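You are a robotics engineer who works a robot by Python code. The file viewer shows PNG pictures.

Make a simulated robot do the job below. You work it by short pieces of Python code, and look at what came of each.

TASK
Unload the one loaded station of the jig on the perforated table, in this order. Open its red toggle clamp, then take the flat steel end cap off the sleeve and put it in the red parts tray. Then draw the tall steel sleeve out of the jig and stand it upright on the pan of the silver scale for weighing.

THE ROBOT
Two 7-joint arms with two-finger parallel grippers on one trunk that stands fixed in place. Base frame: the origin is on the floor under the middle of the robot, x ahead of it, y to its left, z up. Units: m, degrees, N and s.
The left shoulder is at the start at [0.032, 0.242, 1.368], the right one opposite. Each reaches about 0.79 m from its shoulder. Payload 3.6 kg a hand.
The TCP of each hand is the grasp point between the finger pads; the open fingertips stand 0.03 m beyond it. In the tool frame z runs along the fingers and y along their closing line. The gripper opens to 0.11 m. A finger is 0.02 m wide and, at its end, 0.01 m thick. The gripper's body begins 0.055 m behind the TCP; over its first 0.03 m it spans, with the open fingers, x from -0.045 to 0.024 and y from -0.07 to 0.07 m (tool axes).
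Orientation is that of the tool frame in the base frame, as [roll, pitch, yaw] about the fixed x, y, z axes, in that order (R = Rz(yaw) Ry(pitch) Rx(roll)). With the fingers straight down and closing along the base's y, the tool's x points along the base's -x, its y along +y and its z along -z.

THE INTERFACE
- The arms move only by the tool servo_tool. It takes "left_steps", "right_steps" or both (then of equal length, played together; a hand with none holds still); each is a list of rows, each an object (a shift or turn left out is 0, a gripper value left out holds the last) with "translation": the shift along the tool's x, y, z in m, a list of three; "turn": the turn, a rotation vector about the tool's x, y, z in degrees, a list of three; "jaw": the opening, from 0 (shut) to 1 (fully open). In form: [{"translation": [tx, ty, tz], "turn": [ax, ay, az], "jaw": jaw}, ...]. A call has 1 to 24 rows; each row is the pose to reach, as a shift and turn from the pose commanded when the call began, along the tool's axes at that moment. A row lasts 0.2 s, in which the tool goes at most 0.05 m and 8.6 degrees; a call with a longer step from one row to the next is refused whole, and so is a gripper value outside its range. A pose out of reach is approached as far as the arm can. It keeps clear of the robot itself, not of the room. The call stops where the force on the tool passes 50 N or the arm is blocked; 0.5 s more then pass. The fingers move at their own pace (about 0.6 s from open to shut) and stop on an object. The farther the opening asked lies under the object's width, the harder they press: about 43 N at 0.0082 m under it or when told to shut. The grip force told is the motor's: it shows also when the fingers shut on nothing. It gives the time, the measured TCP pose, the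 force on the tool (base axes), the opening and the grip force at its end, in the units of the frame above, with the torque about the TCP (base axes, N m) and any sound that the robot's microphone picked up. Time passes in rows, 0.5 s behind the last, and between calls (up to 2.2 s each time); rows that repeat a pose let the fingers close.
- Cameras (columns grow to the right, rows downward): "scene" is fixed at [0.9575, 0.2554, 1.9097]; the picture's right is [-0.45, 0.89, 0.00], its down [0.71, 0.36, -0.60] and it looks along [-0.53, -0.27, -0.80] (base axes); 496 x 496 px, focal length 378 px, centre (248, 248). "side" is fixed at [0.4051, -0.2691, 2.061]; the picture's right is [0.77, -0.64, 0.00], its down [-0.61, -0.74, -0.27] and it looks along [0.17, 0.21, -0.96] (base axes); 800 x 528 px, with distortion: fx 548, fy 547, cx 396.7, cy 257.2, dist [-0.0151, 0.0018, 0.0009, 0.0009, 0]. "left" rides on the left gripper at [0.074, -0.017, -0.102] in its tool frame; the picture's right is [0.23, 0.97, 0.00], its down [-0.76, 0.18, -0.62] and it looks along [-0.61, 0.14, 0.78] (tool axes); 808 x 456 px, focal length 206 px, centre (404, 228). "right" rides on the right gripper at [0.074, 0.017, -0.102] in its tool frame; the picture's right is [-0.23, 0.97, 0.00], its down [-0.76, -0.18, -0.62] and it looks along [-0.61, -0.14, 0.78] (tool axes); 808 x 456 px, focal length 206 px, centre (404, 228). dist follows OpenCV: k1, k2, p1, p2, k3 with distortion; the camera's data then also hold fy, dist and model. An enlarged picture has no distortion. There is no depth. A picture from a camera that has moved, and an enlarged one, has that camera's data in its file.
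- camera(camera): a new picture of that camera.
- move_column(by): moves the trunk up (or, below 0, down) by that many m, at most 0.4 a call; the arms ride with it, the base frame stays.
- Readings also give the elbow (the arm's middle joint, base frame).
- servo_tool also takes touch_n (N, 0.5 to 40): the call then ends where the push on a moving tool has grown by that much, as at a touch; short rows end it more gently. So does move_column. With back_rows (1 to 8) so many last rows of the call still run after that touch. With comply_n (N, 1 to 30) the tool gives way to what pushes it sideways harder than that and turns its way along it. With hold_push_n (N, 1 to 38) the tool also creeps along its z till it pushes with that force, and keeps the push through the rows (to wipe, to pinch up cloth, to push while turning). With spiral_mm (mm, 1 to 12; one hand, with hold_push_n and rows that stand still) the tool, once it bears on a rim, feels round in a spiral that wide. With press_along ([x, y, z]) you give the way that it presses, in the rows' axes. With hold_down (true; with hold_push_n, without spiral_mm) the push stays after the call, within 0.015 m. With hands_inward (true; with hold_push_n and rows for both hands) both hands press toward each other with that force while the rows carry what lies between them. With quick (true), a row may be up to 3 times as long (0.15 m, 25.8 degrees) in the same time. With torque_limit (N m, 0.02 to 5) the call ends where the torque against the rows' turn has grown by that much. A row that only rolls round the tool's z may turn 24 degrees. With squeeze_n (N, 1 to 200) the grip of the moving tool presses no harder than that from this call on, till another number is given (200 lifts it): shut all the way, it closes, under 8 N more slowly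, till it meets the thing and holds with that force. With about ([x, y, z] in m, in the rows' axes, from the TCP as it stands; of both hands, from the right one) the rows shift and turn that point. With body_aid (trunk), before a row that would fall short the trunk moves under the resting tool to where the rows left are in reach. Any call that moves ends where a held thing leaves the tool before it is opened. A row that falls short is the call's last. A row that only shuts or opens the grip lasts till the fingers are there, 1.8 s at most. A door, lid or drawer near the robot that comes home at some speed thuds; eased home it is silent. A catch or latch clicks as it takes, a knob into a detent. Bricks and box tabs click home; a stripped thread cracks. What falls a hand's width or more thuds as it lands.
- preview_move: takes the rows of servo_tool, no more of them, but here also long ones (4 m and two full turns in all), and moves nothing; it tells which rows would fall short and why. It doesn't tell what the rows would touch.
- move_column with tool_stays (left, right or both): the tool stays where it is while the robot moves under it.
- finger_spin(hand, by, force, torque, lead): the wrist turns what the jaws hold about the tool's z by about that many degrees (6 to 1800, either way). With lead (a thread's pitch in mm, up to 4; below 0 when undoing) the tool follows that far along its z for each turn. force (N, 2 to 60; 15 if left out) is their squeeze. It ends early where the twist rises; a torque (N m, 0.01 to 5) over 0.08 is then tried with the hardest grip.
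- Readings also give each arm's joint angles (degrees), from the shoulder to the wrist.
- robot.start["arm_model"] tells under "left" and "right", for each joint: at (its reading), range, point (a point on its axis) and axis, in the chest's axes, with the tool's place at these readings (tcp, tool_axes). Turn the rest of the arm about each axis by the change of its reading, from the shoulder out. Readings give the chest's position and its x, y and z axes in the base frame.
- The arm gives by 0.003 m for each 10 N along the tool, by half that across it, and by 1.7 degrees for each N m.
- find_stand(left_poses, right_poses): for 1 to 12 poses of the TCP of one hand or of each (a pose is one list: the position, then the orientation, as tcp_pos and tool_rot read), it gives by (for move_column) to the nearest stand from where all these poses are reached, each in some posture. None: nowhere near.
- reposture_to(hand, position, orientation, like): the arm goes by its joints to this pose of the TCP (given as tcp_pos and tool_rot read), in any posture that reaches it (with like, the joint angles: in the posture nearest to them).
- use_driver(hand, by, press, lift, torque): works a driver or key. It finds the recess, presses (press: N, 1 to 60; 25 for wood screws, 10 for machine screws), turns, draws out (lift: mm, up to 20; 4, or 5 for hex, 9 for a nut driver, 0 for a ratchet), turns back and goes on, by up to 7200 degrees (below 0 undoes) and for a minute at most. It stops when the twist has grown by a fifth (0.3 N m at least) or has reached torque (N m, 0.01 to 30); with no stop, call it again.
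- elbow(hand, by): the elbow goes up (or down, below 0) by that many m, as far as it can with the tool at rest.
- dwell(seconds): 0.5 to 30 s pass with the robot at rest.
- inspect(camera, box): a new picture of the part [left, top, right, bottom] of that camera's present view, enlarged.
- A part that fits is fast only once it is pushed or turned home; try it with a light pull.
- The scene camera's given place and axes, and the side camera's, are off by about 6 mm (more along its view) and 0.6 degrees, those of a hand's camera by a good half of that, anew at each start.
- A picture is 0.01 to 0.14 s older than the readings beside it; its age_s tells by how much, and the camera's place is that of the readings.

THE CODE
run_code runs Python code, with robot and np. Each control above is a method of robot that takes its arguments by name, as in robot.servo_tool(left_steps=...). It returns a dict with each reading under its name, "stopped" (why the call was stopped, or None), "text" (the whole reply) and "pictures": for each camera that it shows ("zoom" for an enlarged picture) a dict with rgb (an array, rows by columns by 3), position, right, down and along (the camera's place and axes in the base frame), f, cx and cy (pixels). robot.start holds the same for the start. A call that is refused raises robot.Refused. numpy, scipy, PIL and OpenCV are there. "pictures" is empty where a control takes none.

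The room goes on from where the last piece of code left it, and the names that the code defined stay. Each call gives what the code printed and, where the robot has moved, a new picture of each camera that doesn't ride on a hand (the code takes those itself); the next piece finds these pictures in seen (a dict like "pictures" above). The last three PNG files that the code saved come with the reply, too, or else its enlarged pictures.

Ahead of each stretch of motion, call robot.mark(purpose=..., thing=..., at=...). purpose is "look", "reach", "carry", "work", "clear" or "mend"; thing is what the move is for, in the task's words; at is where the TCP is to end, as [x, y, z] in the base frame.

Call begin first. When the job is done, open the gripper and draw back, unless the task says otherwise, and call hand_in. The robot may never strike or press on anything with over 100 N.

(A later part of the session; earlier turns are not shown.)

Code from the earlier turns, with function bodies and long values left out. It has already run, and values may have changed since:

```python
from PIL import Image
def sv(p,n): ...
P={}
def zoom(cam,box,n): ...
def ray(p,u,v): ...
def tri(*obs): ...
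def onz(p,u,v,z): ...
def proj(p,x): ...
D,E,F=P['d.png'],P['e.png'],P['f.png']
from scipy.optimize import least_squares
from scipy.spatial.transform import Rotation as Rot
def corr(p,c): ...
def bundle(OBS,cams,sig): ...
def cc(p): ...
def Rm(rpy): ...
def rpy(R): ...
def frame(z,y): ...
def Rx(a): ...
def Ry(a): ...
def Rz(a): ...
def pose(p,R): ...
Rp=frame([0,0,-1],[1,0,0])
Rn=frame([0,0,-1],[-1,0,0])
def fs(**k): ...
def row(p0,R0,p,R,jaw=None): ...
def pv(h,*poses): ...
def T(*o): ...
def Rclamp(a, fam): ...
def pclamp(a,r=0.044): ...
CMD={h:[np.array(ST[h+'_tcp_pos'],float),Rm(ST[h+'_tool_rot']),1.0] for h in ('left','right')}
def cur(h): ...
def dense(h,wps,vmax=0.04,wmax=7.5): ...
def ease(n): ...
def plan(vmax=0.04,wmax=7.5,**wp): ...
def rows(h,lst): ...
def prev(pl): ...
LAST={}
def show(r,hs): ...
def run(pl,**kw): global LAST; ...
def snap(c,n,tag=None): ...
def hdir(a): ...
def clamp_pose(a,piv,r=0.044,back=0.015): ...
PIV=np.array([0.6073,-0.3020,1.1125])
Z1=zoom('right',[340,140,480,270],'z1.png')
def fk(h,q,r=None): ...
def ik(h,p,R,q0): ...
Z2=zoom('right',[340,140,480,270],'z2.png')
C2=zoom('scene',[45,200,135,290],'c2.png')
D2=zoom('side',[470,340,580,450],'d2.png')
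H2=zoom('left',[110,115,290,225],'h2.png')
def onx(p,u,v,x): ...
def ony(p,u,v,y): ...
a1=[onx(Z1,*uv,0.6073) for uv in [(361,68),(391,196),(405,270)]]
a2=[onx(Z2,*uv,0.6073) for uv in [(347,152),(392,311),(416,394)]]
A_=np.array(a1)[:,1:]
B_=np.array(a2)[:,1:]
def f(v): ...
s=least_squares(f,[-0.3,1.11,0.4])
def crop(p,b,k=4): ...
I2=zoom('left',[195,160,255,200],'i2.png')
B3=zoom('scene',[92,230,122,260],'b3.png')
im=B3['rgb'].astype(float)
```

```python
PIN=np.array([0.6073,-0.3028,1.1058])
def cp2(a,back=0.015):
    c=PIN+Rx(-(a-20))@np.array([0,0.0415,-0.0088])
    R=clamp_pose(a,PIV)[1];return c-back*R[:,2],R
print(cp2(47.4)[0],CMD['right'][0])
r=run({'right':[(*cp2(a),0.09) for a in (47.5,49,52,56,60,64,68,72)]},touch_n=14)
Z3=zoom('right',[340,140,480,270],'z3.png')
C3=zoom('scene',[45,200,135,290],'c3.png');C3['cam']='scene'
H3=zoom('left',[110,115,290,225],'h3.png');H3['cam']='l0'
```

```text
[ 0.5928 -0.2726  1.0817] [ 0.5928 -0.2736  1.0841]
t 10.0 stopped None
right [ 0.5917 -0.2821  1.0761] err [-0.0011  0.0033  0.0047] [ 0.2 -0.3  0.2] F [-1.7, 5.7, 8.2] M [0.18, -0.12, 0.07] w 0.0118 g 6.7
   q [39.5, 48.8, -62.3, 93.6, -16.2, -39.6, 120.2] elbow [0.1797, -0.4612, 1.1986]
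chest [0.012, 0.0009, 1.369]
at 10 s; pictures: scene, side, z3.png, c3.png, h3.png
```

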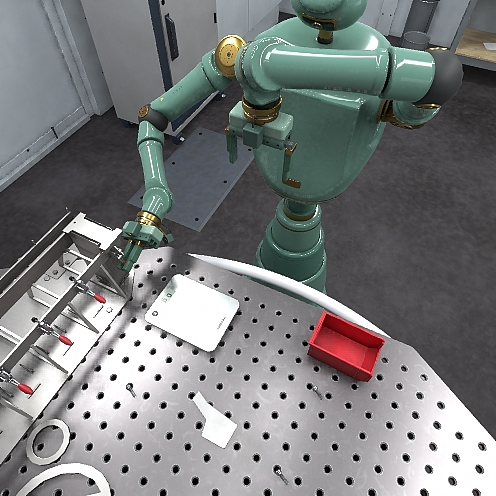

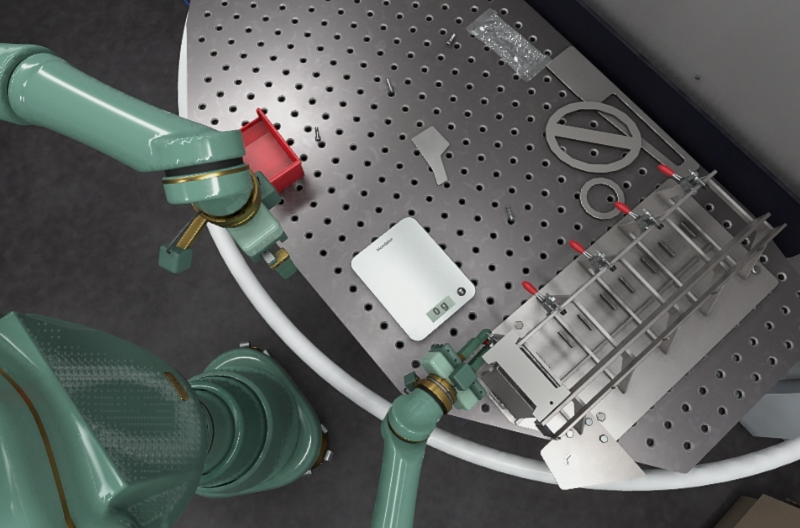

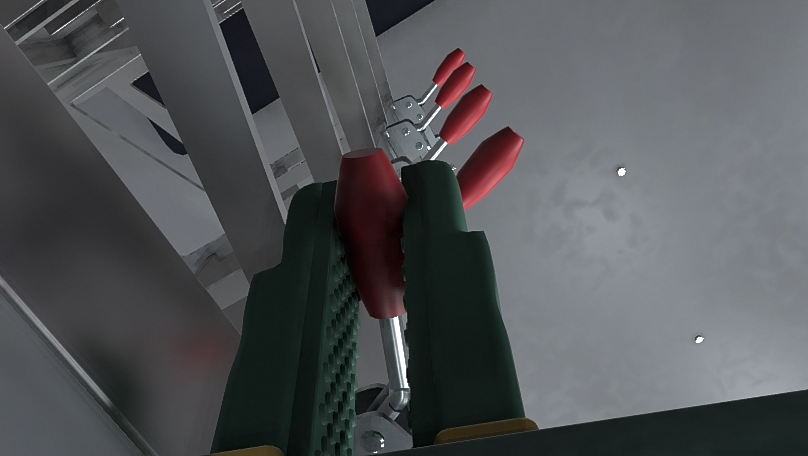

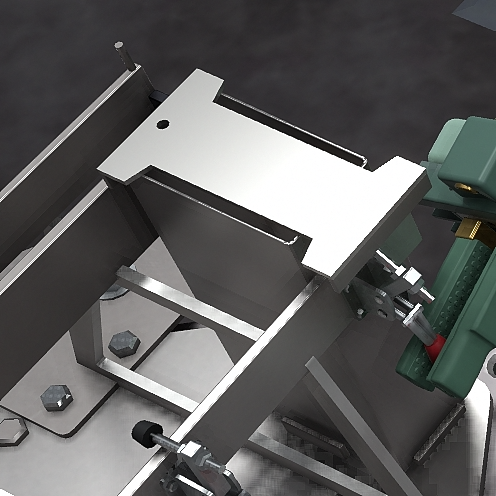

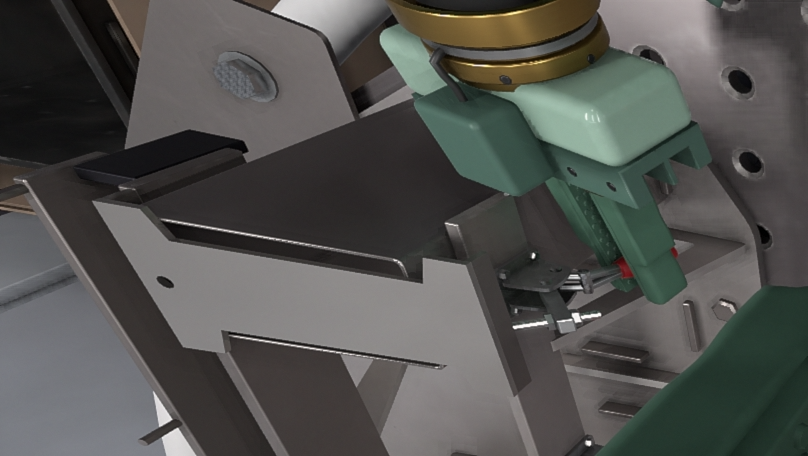

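```python
def zoomg(cam,box,n,tag,g=0.7):
    p=zoom(cam,box,n);p['cam']=tag
    Image.fromarray((255*(p['rgb']/255.)**g).astype(np.uint8)).save(n);return p
D3=zoomg('side',[465,330,575,440],'d3.png','side',1)
B4=zoomg('scene',[88,222,133,267],'b4.png','scene')
I3=zoomg('left',[185,155,260,210],'i3.png','l0')
print('hole',T((C3,162,124),(H3,165,282)))
print('np',T((C3,425,169),(H3,467,262)),'fp',T((C3,332,277),(H3,513,396)),'nm',T((C3,196,68),(H3,94,201)),'fm',T((C3,98,166),(H3,185,347)))
```

```text
hole (array([ 0.6023, -0.4173,  1.1678]), array([0.0011, 0.0011]))
np (array([ 0.5666, -0.2945,  1.1632]), array([0.0017, 0.0017])) fp (array([ 0.6348, -0.2929,  1.1649]), array([0.0007, 0.0007])) nm (array([ 0.5685, -0.4267,  1.1675]), array([0.0015, 0.0015])) fm (array([ 0.6356, -0.4243,  1.1693]), array([0.0014, 0.0014]))
at 10 s; pictures: d3.png, b4.png, i3.png
```

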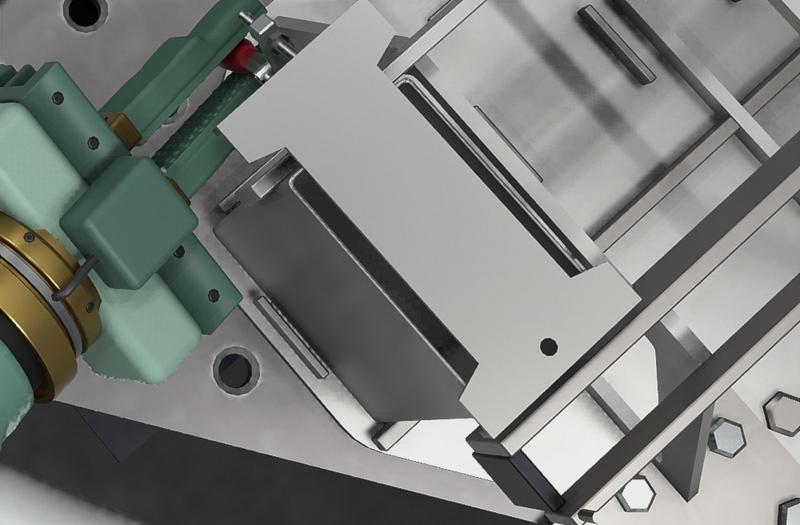

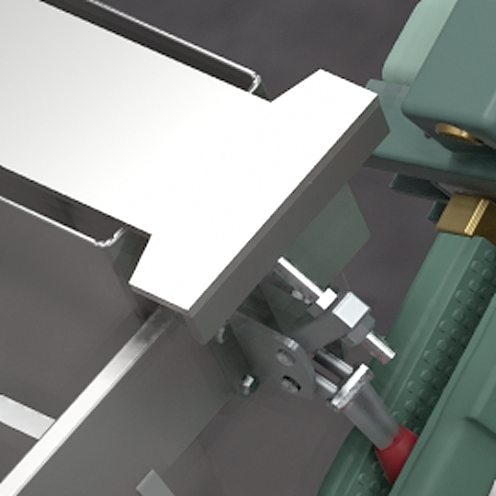

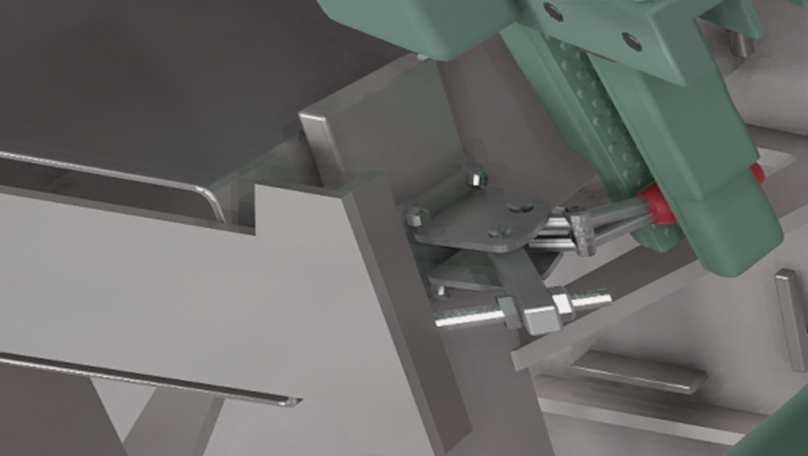

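```python
print('hole',T((C3,162,124),(H3,165,282),(D3,548,346)))
print('np',T((B4,378,94),(I3,342,195),(D3,217,122)),'fp',T((B4,188,309),(H3,513,396)),'nm',T((C3,196,68),(H3,94,201),(D3,500,441)),'fm',T((C3,98,166),(H3,185,347),(D3,641,299)))
print('sleeve np',T((B4,258,80),(I3,210,190),(D3,292,179)),'fp',T((B4,110,242),(I3,293,402),(D3,407,78)))
print('sleeve bot np',onz(cc(D3),215,230,0.957),onz(cc(D2),191,183,0.957),onz(cc(D),193,186,0.957))
print('block',T((B4,350,308),(I3,543,320)),'tail',T((B4,391,355),(I3,609,297)))
a3=[onx(Z3,*uv,0.6073) for uv in [(362,153),(388,315),(399,398)]];d=a3[0]-a3[2];print(np.array(a3),np.degrees(np.arctan2(-d[2],d[1])))
```

```text
hole (array([ 0.6024, -0.4172,  1.1679]), array([0.0012, 0.0011, 0.0001]))
np (array([ 0.5671, -0.2932,  1.1649]), array([0.0017, 0.0017, 0.001 ])) fp (array([ 0.6346, -0.293 ,  1.1652]), array([0.0011, 0.0011])) nm (array([ 0.5689, -0.428 ,  1.1669]), array([0.0015, 0.0018, 0.0011])) fm (array([ 0.6359, -0.4252,  1.1689]), array([0.0014, 0.0017, 0.0008]))
sleeve np (array([ 0.5745, -0.3234,  1.1612]), array([0.0016, 0.0017, 0.001 ])) fp (array([ 0.6273, -0.323 ,  1.1624]), array([0.0012, 0.0014, 0.0011]))
sleeve bot np [ 0.575  -0.3316  0.957 ] [ 0.5748 -0.3317  0.957 ] [ 0.5746 -0.3331  0.957 ]
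block (array([ 0.6071, -0.278 ,  1.1405]), array([0.0016, 0.0016])) tail (array([ 0.607 , -0.2712,  1.1264]), array([0.0015, 0.0015]))
[[ 0.6073 -0.2749  1.0564]
 [ 0.6073 -0.2874  1.0869]
 [ 0.6073 -0.2953  1.1047]] 67.21014865505104
at 10 s; pictures: none, as the robot has not moved
```

```python
robot.mark(purpose='mend',thing='red toggle clamp',at=[float(v) for v in cp2(56)[0]])
r=run({'right':[(*cp2(a),None) for a in (69,66,63,61,59,57.5,56.5,56)]})
Z4=zoom('right',[340,140,480,270],'z4.png')
D4=zoomg('side',[465,330,575,440],'d4.png','side',1)
B5=zoomg('scene',[88,222,133,267],'b5.png','scene')
I4=zoomg('left',[185,155,260,210],'i4.png','l0')
```

```text
t 11.8 stopped None
right [ 0.5923 -0.2763  1.0772] err [-0.0005  0.0003 -0.0003] [-0.5 -0.  -0.1] F [1.0, -1.0, 0.1] M [-0.08, -0.01, 0.0] w 0.0113 g 5.8
   q [35.3, 47.6, -56.2, 93.3, -19.6, -33.4, 131.2] elbow [0.1727, -0.4562, 1.1861]
chest [0.0136, 0.001, 1.3676]
at 12 s; pictures: scene, side, d4.png, b5.png, i4.png
```

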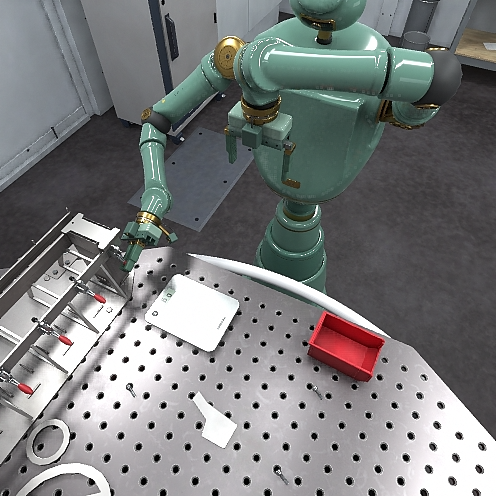

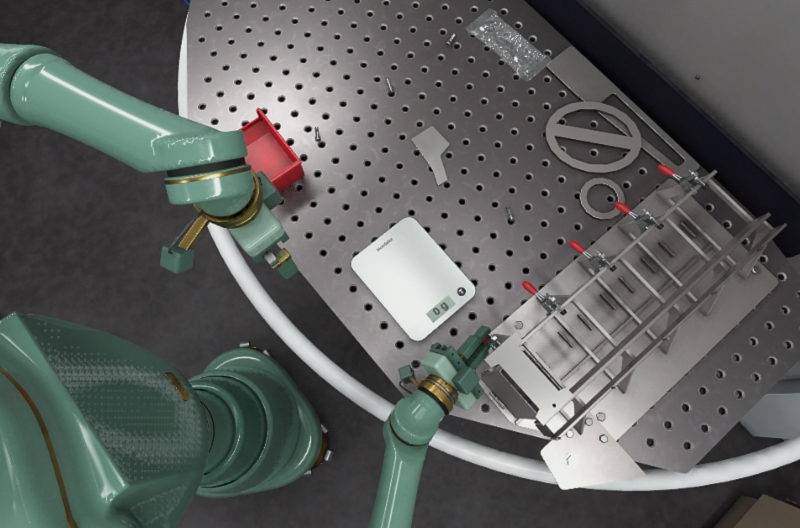

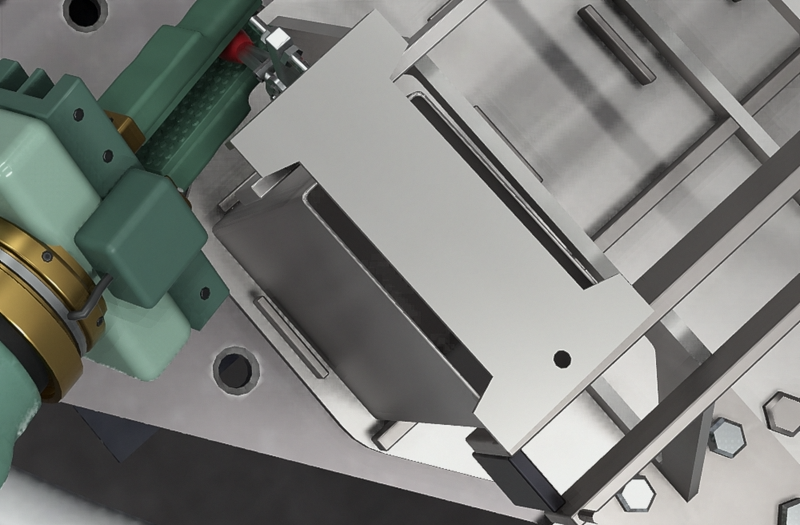

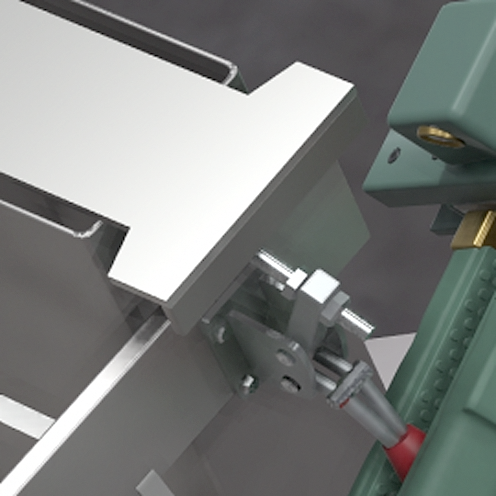

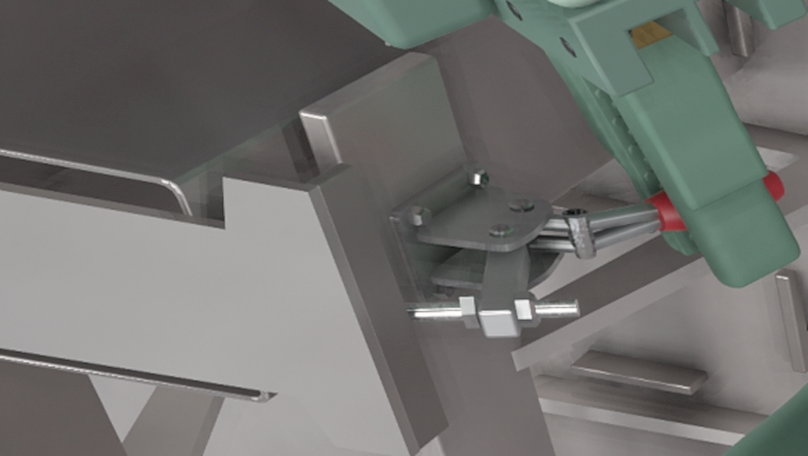

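```python
C4=zoom('scene',[45,200,135,290],'c4.png');C4['cam']='scene'
H4=zoom('left',[110,115,290,225],'h4.png');H4['cam']='l0'
print('np',T((B5,355,84),(I4,309,189),(D4,231,139)),'fp',T((B5,165,304),(D4,376,9)))
print('np_lobe',T((B5,299,61),(I4,224,177),(D4,262,176)))
print('sleeve np',T((B5,235,70),(I4,176,182),(D4,305,194)),'fp',T((B5,88,235),(I4,264,397),(D4,417,94)))
print('block',T((B5,319,286),(I4,499,323),(D4,279,39)),'tail',T((B5,372,331),(I4,577,307)))
print('hole',onz(cc(D4),562,358,1.1665),'nm',onz(cc(D4),512,454,1.1665),'fm',onz(cc(D4),653,311,1.1665))
a3=[onx(Z4,*uv,0.6073) for uv in [(362,153),(388,315),(399,398)]]
zoom('right',[250,100,520,300],'z4.png');
```

```text
np (array([ 0.567 , -0.3004,  1.1648]), array([0.0013, 0.0013, 0.001 ])) fp (array([ 0.6356, -0.2994,  1.1656]), array([0.0001, 0.0001]))
np_lobe (array([ 0.5672, -0.3161,  1.1652]), array([0.001 , 0.001 , 0.0004]))
sleeve np (array([ 0.5743, -0.3302,  1.1613]), array([0.0013, 0.0014, 0.0012])) fp (array([ 0.6271, -0.3295,  1.162 ]), array([0.0005, 0.0006, 0.0003]))
block (array([ 0.6073, -0.286 ,  1.1445]), array([0.0011, 0.0012, 0.0004])) tail (array([ 0.6065, -0.2751,  1.1332]), array([0.0011, 0.0011]))
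hole [ 0.6037 -0.423   1.1665] nm [ 0.5699 -0.4343  1.1665] fm [ 0.6374 -0.4316  1.1665]
at 12 s; pictures: c4.png, h4.png, z4.png
```

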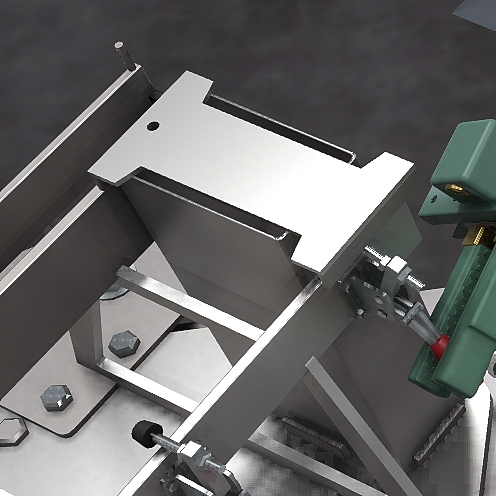

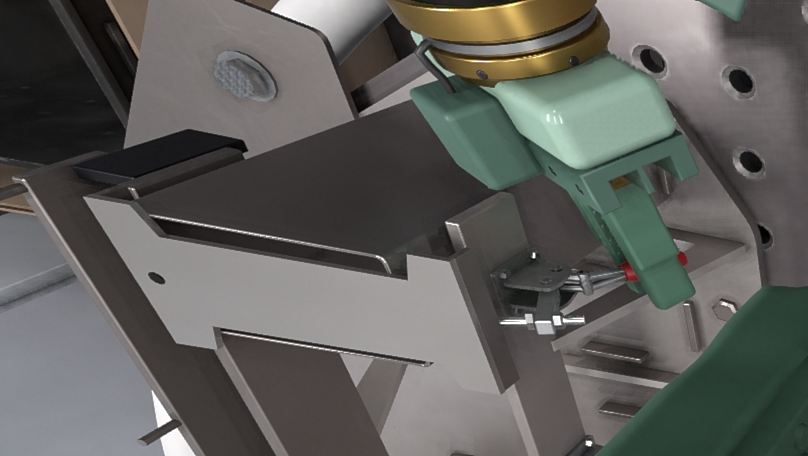

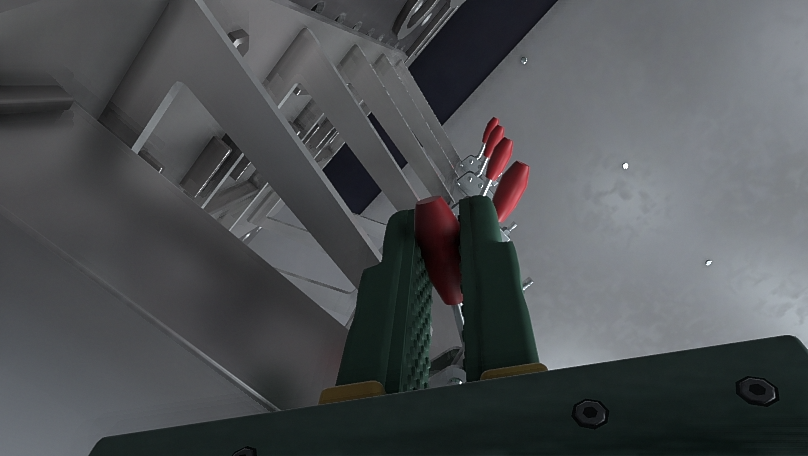

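```python
def boxpts(lo,hi,d=0.005):
    ax=[np.linspace(l,h,max(2,int(np.ceil((h-l)/d))+1)) for l,h in zip(lo,hi)]
    g=np.stack(np.meshgrid(*ax,indexing='ij'),-1).reshape(-1,3)
    m=(np.isclose(g,lo)|np.isclose(g,hi)).any(1);return g[m]
def handpts(h,jaw):
    w=jaw*0.11/2;cy=0.017 if h=='right' else -0.017;o=[]
    for s in (1,-1):
        for z0,z1,t in [(0.010,0.03,0.010),(-0.055,0.010,0.018)]:
            a,b=sorted([s*w,s*(w+t)]);o.append(boxpts([-0.01,a,z0],[0.01,b,z1],0.004))
    o.append(boxpts([-0.045,-0.07,-0.085],[0.024,0.07,-0.055],0.008))
    o.append(boxpts([-0.05,-0.055,-0.24],[0.05,0.055,-0.085],0.01))
    o.append(boxpts([0.05,cy-0.022,-0.135],[0.098,cy+0.022,-0.085],0.008))
    return np.vstack(o)
OB={'table':([0.42,-0.6,0.9],[1.3,0.6,0.951]),'sleeve':([0.574,-0.43,0.957],[0.628,-0.329,1.163]),'cap':([0.567,-0.435,1.152],[0.637,-0.299,1.167]),
'rail':([0.567,-0.324,1.098],[1.15,-0.317,1.135]),'back':([0.565,-0.48,1.09],[1.15,-0.43,1.15]),'clamp':([0.598,-0.318,1.098],[0.616,-0.272,1.153]),'handle':([0.6,-0.29,1.058],[0.615,-0.258,1.1]),
'gusset':([0.645,-0.32,0.957],[0.657,-0.275,1.103]),'cross':([0.645,-0.44,1.09],[0.657,-0.32,1.103]),'clamp2':([0.717,-0.33,1.085],[0.736,-0.244,1.15]),'scale':([0.52,-0.2,0.95],[0.686,0.016,0.972])}
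def clear(h,lst,obs=None,extra=None):
    out={}
    for i,(p,R,j) in enumerate(lst):
        pts=handpts(h,CMD[h][2] if j is None else j)
        if extra is not None: pts=extra
        W=pts@R.T+p
        for k,(lo,hi) in OB.items():
            if obs and k not in obs: continue
            d=np.linalg.norm(np.maximum(np.maximum(np.array(lo)-W,W-np.array(hi)),0),axis=1).min()
            if k not in out or d<out[k][0]: out[k]=(round(float(d),4),i)
    return out
Rc=Rx(-52)@Rp
cC=np.array([0.6013,-0.3068,1.1604]);gC=cC-0.015*Rc[:,2]
def mix(Ra,Rb,t): return Ra@Rot.from_rotvec(t*Rot.from_matrix(Ra.T@Rb).as_rotvec()).as_matrix()
p0,R0=cp2(56)
pl0={'right':[(p0,R0,0.26)]}
jsave=CMD['right'][2];CMD['right'][2]=0.26
pl=plan(vmax=0.03,right=[(cp2(56,0.062)[0],R0,0.3),([0.535,-0.262,1.14],mix(R0,Rc,0.35),0.5),([0.57,-0.245,1.197],mix(R0,Rc,0.8),0.75),(gC-0.04*Rc[:,2],Rc,0.84)])
CMD['right'][2]=jsave
print(gC,prev(pl),clear('right',pl['right'][3:]))
print(clear('right',[(gC,Rc,0.84)]))
```

```text
[ 0.6013 -0.295   1.1696] (15, 'every row is in reach') {'table': (0.1076, 0), 'sleeve': (0.0236, 0), 'cap': (0.0182, 11), 'rail': (0.0118, 0), 'back': (0.1141, 0), 'clamp': (0.0243, 0), 'handle': (0.0299, 0), 'gusset': (0.0649, 11), 'cross': (0.0758, 11), 'clamp2': (0.0597, 11), 'scale': (0.1227, 0)}
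{'table': (0.1923, 0), 'sleeve': (0.0194, 0), 'cap': (0.0105, 0), 'rail': (0.0094, 0), 'back': (0.1056, 0), 'clamp': (0.0315, 0), 'handle': (0.0586, 0), 'gusset': (0.0403, 0), 'cross': (0.041, 0), 'clamp2': (0.0518, 0), 'scale': (0.1727, 0)}
at 12 s; pictures: scene, side
```

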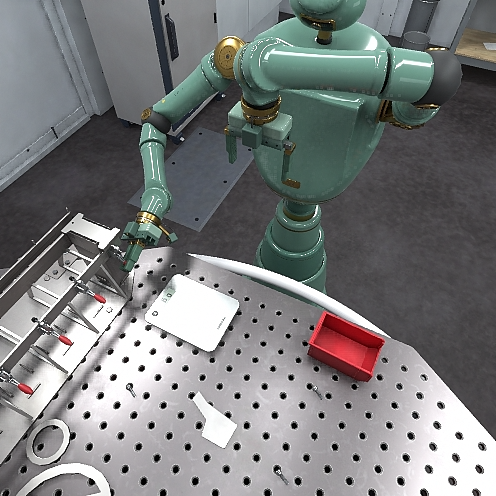

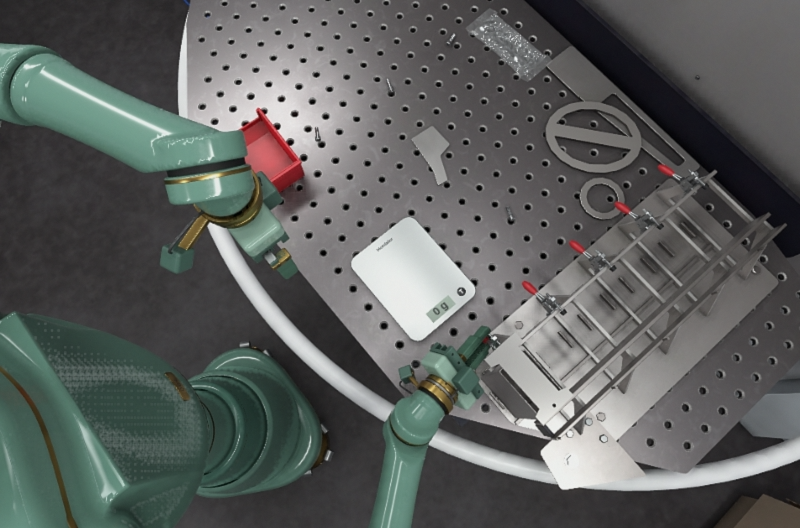

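```python
robot.mark(purpose='clear',thing='red toggle clamp',at=[float(v) for v in cp2(56,0.062)[0]])
r=run(pl0)
robot.mark(purpose='reach',thing='flat steel end cap',at=[float(v) for v in gC])
r=run(pl)
R2=snap('right','r2.png')
Z5=zoom('right',[290,130,520,270],'z5.png')
C5=zoom('scene',[45,200,135,290],'c5.png');C5['cam']='scene'
for k,v in {'np':[0.567,-0.3004,1.165],'fp':[0.6356,-0.2994,1.1656],'npb':[0.567,-0.3004,1.152],'fpb':[0.6356,-0.2994,1.1526]}.items(): print(k,proj(Z5,v))
```

```text
t 12.8 stopped None
right [ 0.592  -0.2764  1.0774] err [-0.0008  0.0002 -0.0001] [-0.1  0.2  0.1] F [0.7, -0.1, 1.2] M [-0.03, -0.02, 0.0] w 0.0285 g 0.0
   q [35.3, 47.8, -56.2, 93.4, -19.1, -33.3, 131.3] elbow [0.1727, -0.4562, 1.1861]
chest [0.0136, 0.0011, 1.3676]
t 16.5 stopped None
right [ 0.6018 -0.2627  1.1959] err [0.0005 0.0008 0.0016] [-0.2  0.2 -0.3] F [-0.4, -0.6, -1.0] M [0.03, 0.04, -0.01] w 0.0921 g 0.1
   q [68.6, -7.8, -16.8, 37.5, 17.0, -146.1, 148.0] elbow [0.3256, -0.1906, 1.274]
chest [0.0132, -0.0002, 1.3683]
np [264.7366 209.8198]
fp [538.7436 154.1433]
npb [255.6496 159.0118]
fpb [529.0517  99.7573]
at 17 s; pictures: scene, side, r2.png, z5.png, c5.png
```

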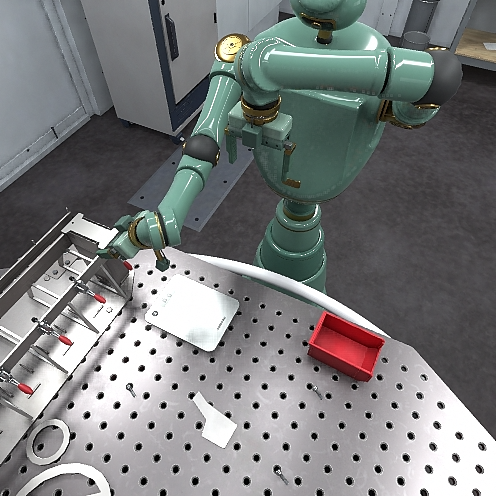

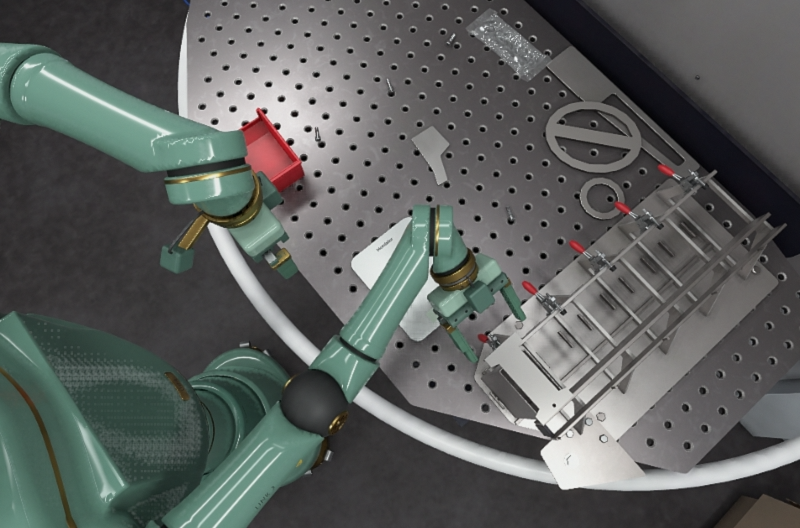

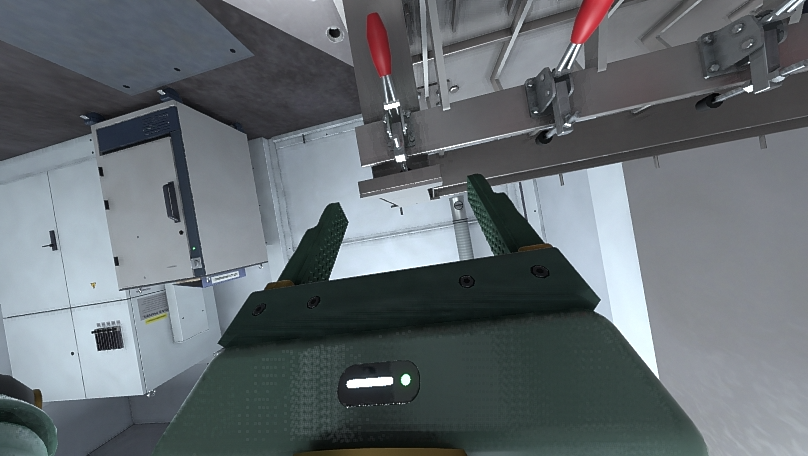

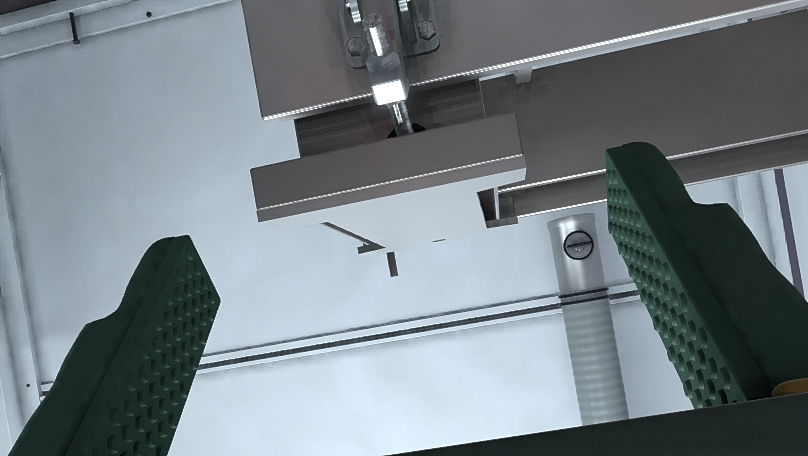

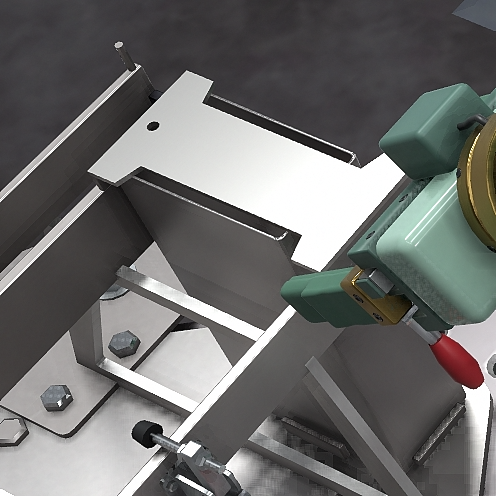

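```python
pm=np.array(LAST['right_tcp_pos']);Rme=Rm(LAST['right_tool_rot'])
for sy in (-1,1):
    for sx in (1,-1): print(sy,sx,proj(Z5,pm+Rme@[0.009*sx,sy*0.04605,0.03]))
for uv in [(257,209),(522,154),(250,169),(515,114),(259,221),(526,180)]: print(uv,ony(Z5,*uv,-0.300))
print('rail corner',ony(Z5,263,119,-0.3183),'block',ony(Z5,389,92,-0.286))
print('sleeve',ony(Z5,299,156,-0.329),ony(Z5,485,118,-0.329))
```

```text
-1 1 [190.8339 232.5972]
-1 -1 [221.9477 295.1243]
1 1 [606.5816 144.7422]
1 -1 [609.931  219.1974]
(257, 209) [ 0.5652 -0.3     1.1645]
(522, 154) [ 0.6319 -0.3     1.1646]
(250, 169) [ 0.5652 -0.3     1.1543]
(515, 114) [ 0.6319 -0.3     1.155 ]
(259, 221) [ 0.5651 -0.3     1.1675]
(526, 180) [ 0.6317 -0.3     1.1709]
rail corner [ 0.5653 -0.3183  1.1365] block [ 0.6047 -0.286   1.1479]
sleeve [ 0.5708 -0.329   1.1458] [ 0.6256 -0.329   1.1466]
at 17 s; pictures: none, as the robot has not moved
```

```python
gC=np.array([0.5990,-0.2955,1.1688])
pl=plan(vmax=0.018,right=[(gC,Rc,0.74)])
pl['right']+=[(gC,Rc,0.0)]
r=run(pl)
Z6=zoom('right',[290,130,520,270],'z6.png')
C6=zoom('scene',[45,200,135,290],'c6.png');C6['cam']='scene'
D6=zoomg('side',[465,330,575,440],'d6.png','side',1)
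```

```text
t 19.0 stopped None
right [ 0.5981 -0.2953  1.1694] err [-0.0009  0.0002  0.0006] [ 0.1 -0.1 -0.1] F [0.4, -0.2, -0.5] M [0.01, -0.01, 0.03] w 0.0678 g 43.2
   q [63.6, -3.4, -18.0, 43.4, 16.6, -142.8, 144.3] elbow [0.3171, -0.2129, 1.2471]
chest [0.0133, -0.0004, 1.3683]
at 19 s; pictures: scene, side, z6.png, c6.png, d6.png
```

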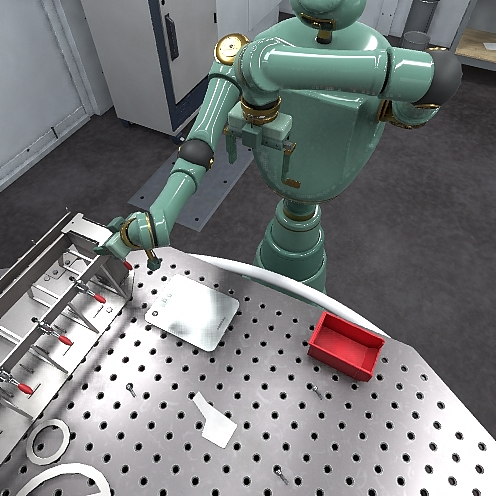

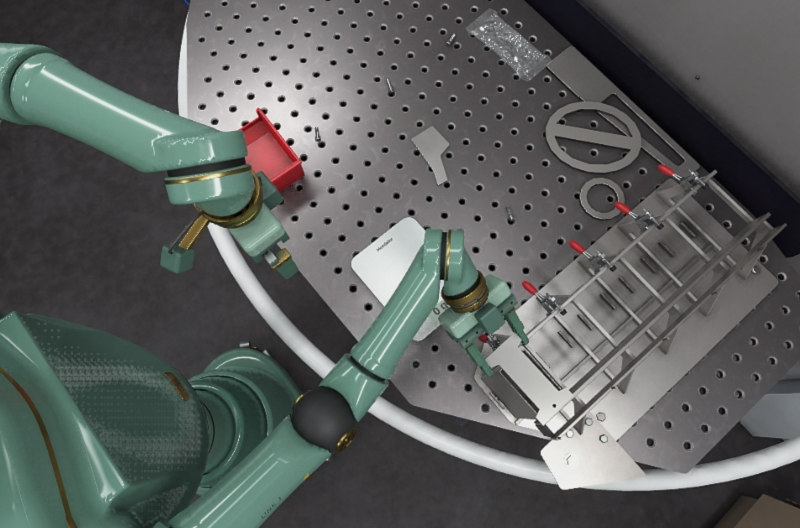

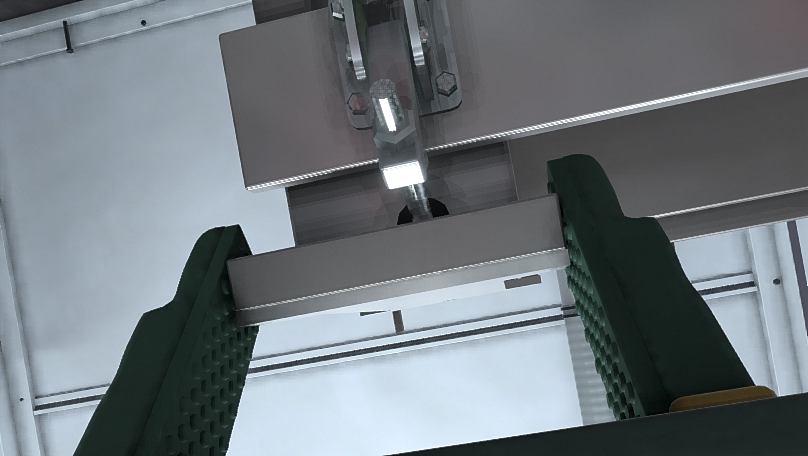

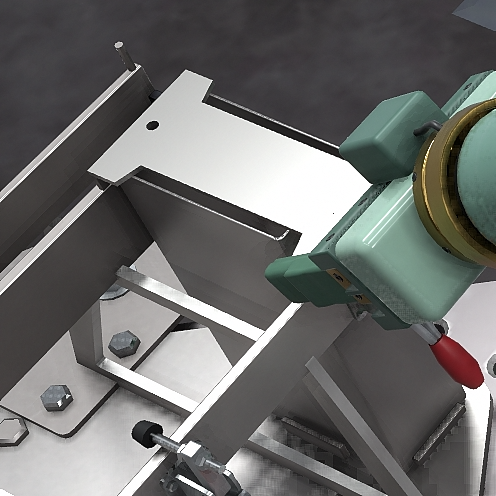

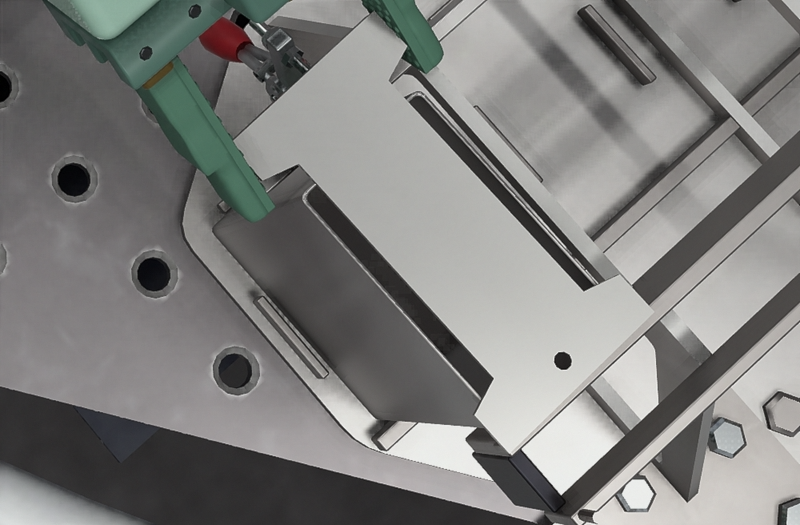

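```python
G0=(np.array(LAST['right_tcp_pos']),Rm(LAST['right_tool_rot']))
robot.mark(purpose='carry',thing='flat steel end cap',at=[float(v) for v in gC+[0,0,0.045]])
r=run({'right':[(gC+[0,0,dz],Rc,None) for dz in (0.003,0.007,0.012,0.02,0.032,0.045)]})
Z7=zoom('right',[290,100,520,270],'z7.png')
C7=zoom('scene',[45,190,145,290],'c7.png');C7['cam']='scene'
D7=zoomg('side',[465,330,575,440],'d7.png','side',1)
```

```text
t 20.6 stopped None
right [ 0.5989 -0.2953  1.2152] err [-0.0001  0.0002  0.0014] [-0.   0.2  0.1] F [0.6, 0.7, -1.8] M [0.1, -0.01, 0.02] w 0.0678 g 43.0
   q [66.7, -4.9, -13.7, 45.6, 15.5, -148.6, 142.7] elbow [0.3301, -0.2097, 1.2619]
chest [0.0131, -0.0003, 1.3683]
at 21 s; pictures: scene, side, z7.png, c7.png, d7.png
```

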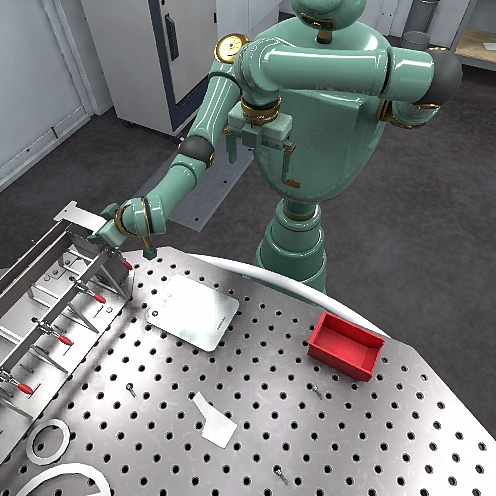

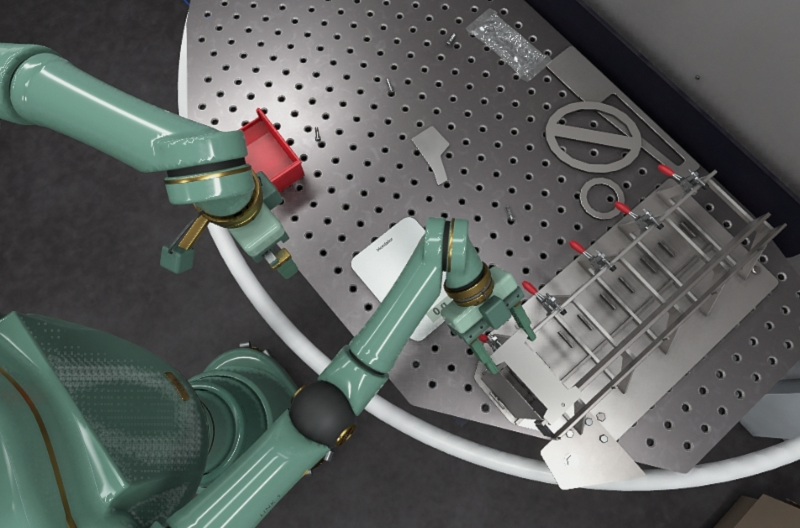

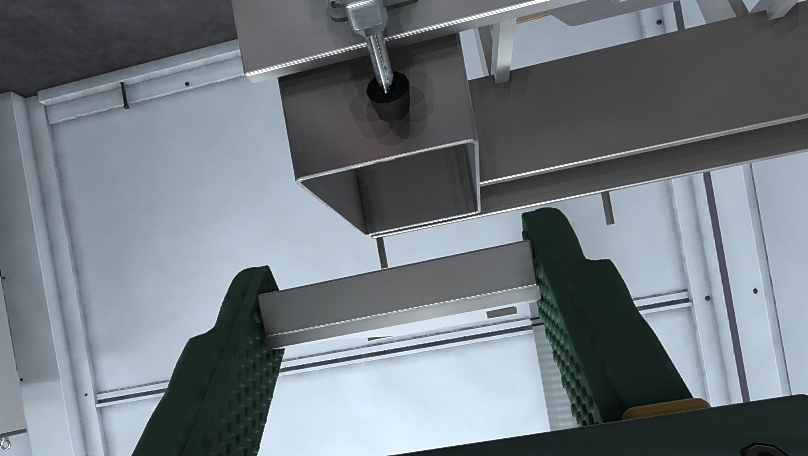

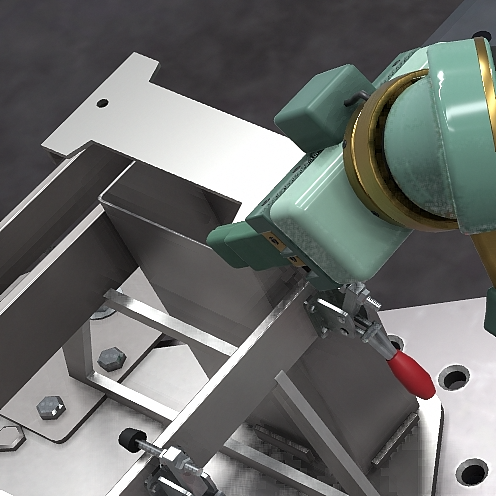

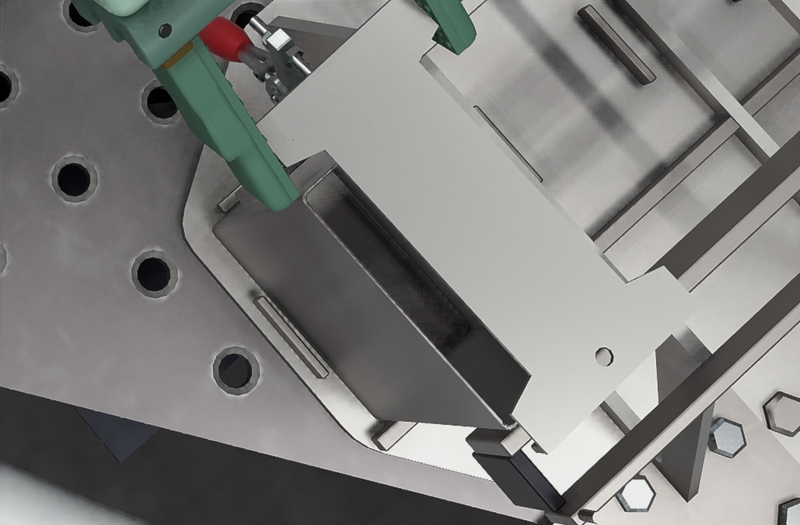

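```python
cap_c=np.array([G0[0][0],-0.3662,1.1657])
cap_prel=G0[1].T@(cap_c-G0[0]);cap_Rrel=G0[1].T
CAPM={'np':[-.034,.0662,0],'fp':[.034,.0662,0],'nm':[-.034,-.0662,0],'fm':[.034,-.0662,0],'hole':[0,-0.0574,0],'nm_notch':[-.0214,-.046,0],'fm_notch':[.0214,-.046,0],'np_notch':[-.0214,.0462,0],'fp_notch':[.0214,.0462,0]}
pm=np.array(LAST['right_tcp_pos']);Rme=Rm(LAST['right_tool_rot'])
print('hole pred',pm+Rme@(cap_prel+cap_Rrel@CAPM['hole']),'seen',T((C7,103,103),(D7,604,356)))
PSI=140;HC=np.array([0.495,-0.02,1.19]);RK=Rz(PSI)
Rr_h=RK@Rc;pr_h=HC-Rr_h@cap_prel
LEAN=16
Rl0=Rx(-LEAN)@Rn
Rl_h=Rz(PSI-180)@Rl0
def left_grasp(HC,RK,depth=0.009,off=-0.002):
    Rl=RK@Rz(-180)@Rl0
    tip=HC+RK@[0,off,-depth];return tip-0.03*Rl[:,2],Rl
pl_h,_=left_grasp(HC,RK)
pre_l=pl_h-0.045*Rl_h[:,2]
pl=plan(right=[([0.55,-0.2,1.225],Rz(55)@Rc),(pr_h,Rr_h)],left=[([0.47,0.03,1.37],mix(CMD['left'][1],Rl_h,0.5),0.85),(pre_l,Rl_h,0.66)])
print(pr_h,pl_h,prev(pl))
from scipy.spatial import cKDTree
def hh(a,b): 
    A_=handpts('right',a[2] if a[2] else 0.62)@a[1].T+a[0];B_=handpts('left',b[2])@b[1].T+b[0]
    return round(float(cKDTree(A_).query(B_)[0].min()),3)
print([hh(a,b) for a,b in zip(pl['right'],pl['left'])],hh((pr_h,Rr_h,0.85),(pl_h,Rl_h,0.66)))
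cappts=boxpts([-.034,-.0662,-0.013],[.034,.0662,0])@cap_Rrel.T+cap_prel
print(clear('right',pl['right'],extra=cappts))
print([round(float(cKDTree(cappts@a[1].T+a[0]).query(handpts('left',b[2])@b[1].T+b[0])[0].min()),3) for a,b in zip(pl['right'],pl['left'])])
```

```text
hole pred [ 0.5993 -0.4236  1.2117] seen (array([ 0.604 , -0.4228,  1.2129]), array([0., 0.]))
[ 0.4495 -0.0744  1.1936] [ 0.5016 -0.0121  1.2098] (20, 'every row is in reach')
[0.105, 0.07, 0.048, 0.038, 0.023, 0.005, 0.016, 0.038, 0.055, 0.065, 0.065, 0.056, 0.053, 0.054, 0.064, 0.08, 0.079, 0.075, 0.066, 0.064] 0.034
{'table': (0.2258, 19), 'sleeve': (0.036, 0), 'cap': (0.0319, 0), 'rail': (0.0639, 0), 'back': (0.0493, 0), 'clamp': (0.0459, 0), 'handle': (0.0989, 0), 'gusset': (0.0968, 0), 'cross': (0.0962, 0), 'clamp2': (0.0681, 6), 'scale': (0.205, 19)}
[0.318, 0.308, 0.298, 0.287, 0.27, 0.251, 0.231, 0.212, 0.195, 0.178, 0.161, 0.143, 0.126, 0.109, 0.088, 0.067, 0.053, 0.044, 0.036, 0.032]
at 21 s; pictures: scene, side
```

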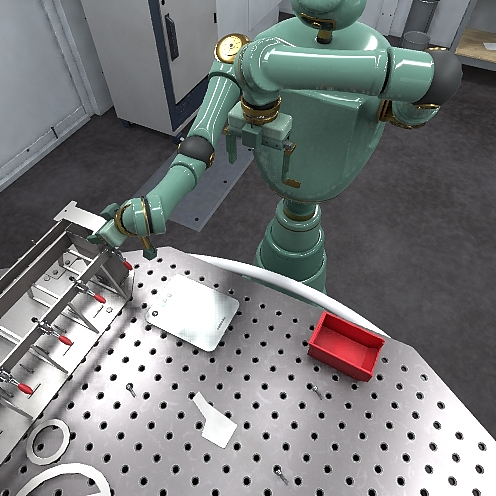

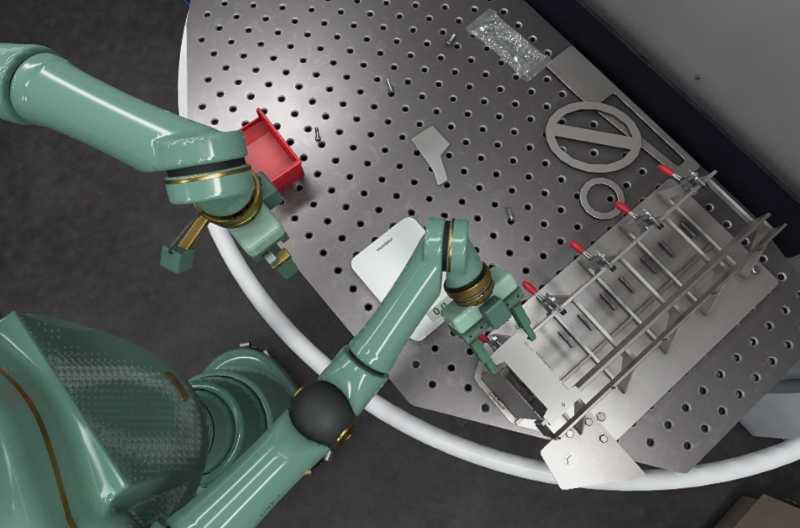

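```python
pl=plan(right=[([0.575,-0.26,1.22],Rz(48)@Rc),([0.52,-0.17,1.21],Rz(98)@Rc),(pr_h,Rr_h)],left=[([0.48,0.055,1.38],mix(CMD['left'][1],Rl_h,0.5),0.85),(pre_l,Rl_h,0.66)])
print(prev(pl))
print([hh(a,b) for a,b in zip(pl['right'],pl['left'])])
print(clear('right',pl['right'],extra=cappts))
print([round(float(cKDTree(cappts@a[1].T+a[0]).query(handpts('left',b[2])@b[1].T+b[0])[0].min()),3) for a,b in zip(pl['right'],pl['left'])])
```

```text
(20, 'every row is in reach')
[0.11, 0.085, 0.08, 0.078, 0.067, 0.064, 0.077, 0.1, 0.121, 0.127, 0.128, 0.12, 0.107, 0.094, 0.088, 0.092, 0.088, 0.083, 0.069, 0.064]
{'table': (0.2258, 19), 'sleeve': (0.0354, 0), 'cap': (0.0313, 0), 'rail': (0.0633, 0), 'back': (0.0485, 0), 'clamp': (0.0453, 0), 'handle': (0.0986, 0), 'gusset': (0.0959, 0), 'cross': (0.0955, 0), 'clamp2': (0.0549, 8), 'scale': (0.205, 19)}
[0.327, 0.33, 0.331, 0.329, 0.319, 0.307, 0.294, 0.28, 0.264, 0.245, 0.223, 0.199, 0.174, 0.148, 0.118, 0.087, 0.058, 0.045, 0.036, 0.032]
at 21 s; pictures: scene, side
```

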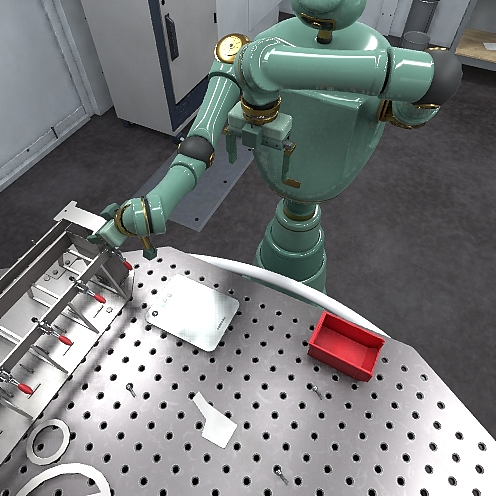

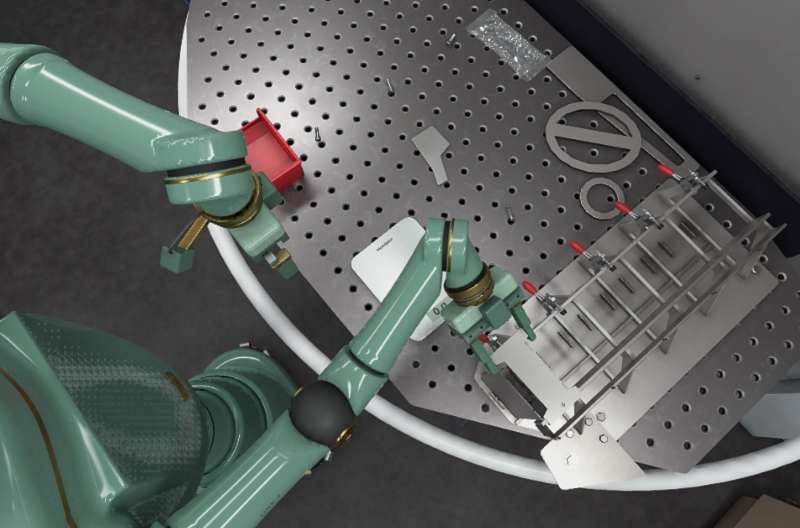

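```python
robot.mark(purpose='carry',thing='flat steel end cap',at=[float(v) for v in pr_h])
r=run(pl)
L1=snap('left','l1.png')
Z8=zoom('left',[290,110,520,280],'z8.png')
pm=np.array(LAST['right_tcp_pos']);Rme=Rm(LAST['right_tool_rot'])
for k,v in CAPM.items(): print(k,proj(Z8,pm+Rme@(cap_prel+cap_Rrel@v)))
Z9=zoom('right',[290,100,520,270],'z9.png')
```

```text
t 25.8 stopped None
right [ 0.4481 -0.0735  1.1947] err [-0.0014  0.0009  0.0011] [-0. -0.  0.] F [0.4, -0.9, -1.6] M [-0.09, 0.09, 0.0] w 0.0678 g 43.1
   q [38.6, 32.9, -37.9, 125.5, 73.8, -86.5, 35.8] elbow [0.2131, -0.3957, 1.1655]
left [ 0.5089 -0.0026  1.2559] err [-0.0007  0.      0.0028] [-0.3 -0.2 -0.2] F [-0.3, 1.0, -0.2] M [0.01, -0.01, 0.0] w 0.073 g 0.1
   q [108.2, 4.9, -106.8, 57.9, -83.2, 100.4, -112.8] elbow [0.3345, 0.242, 1.4485]
chest [0.0132, -0.0003, 1.3679]
np [ 341.6172 -107.207 ]
fp [574.6691 -41.2408]
nm [277.1787 329.4962]
fm [458.8829 360.7296]
hole [374.8038 323.9173]
nm_notch [321.103  283.8407]
fm_notch [439.4142 305.7322]
np_notch [372.7211 -12.7106]
fp_notch [513.343   24.0782]
at 26 s; pictures: scene, side, l1.png, z8.png, z9.png
```

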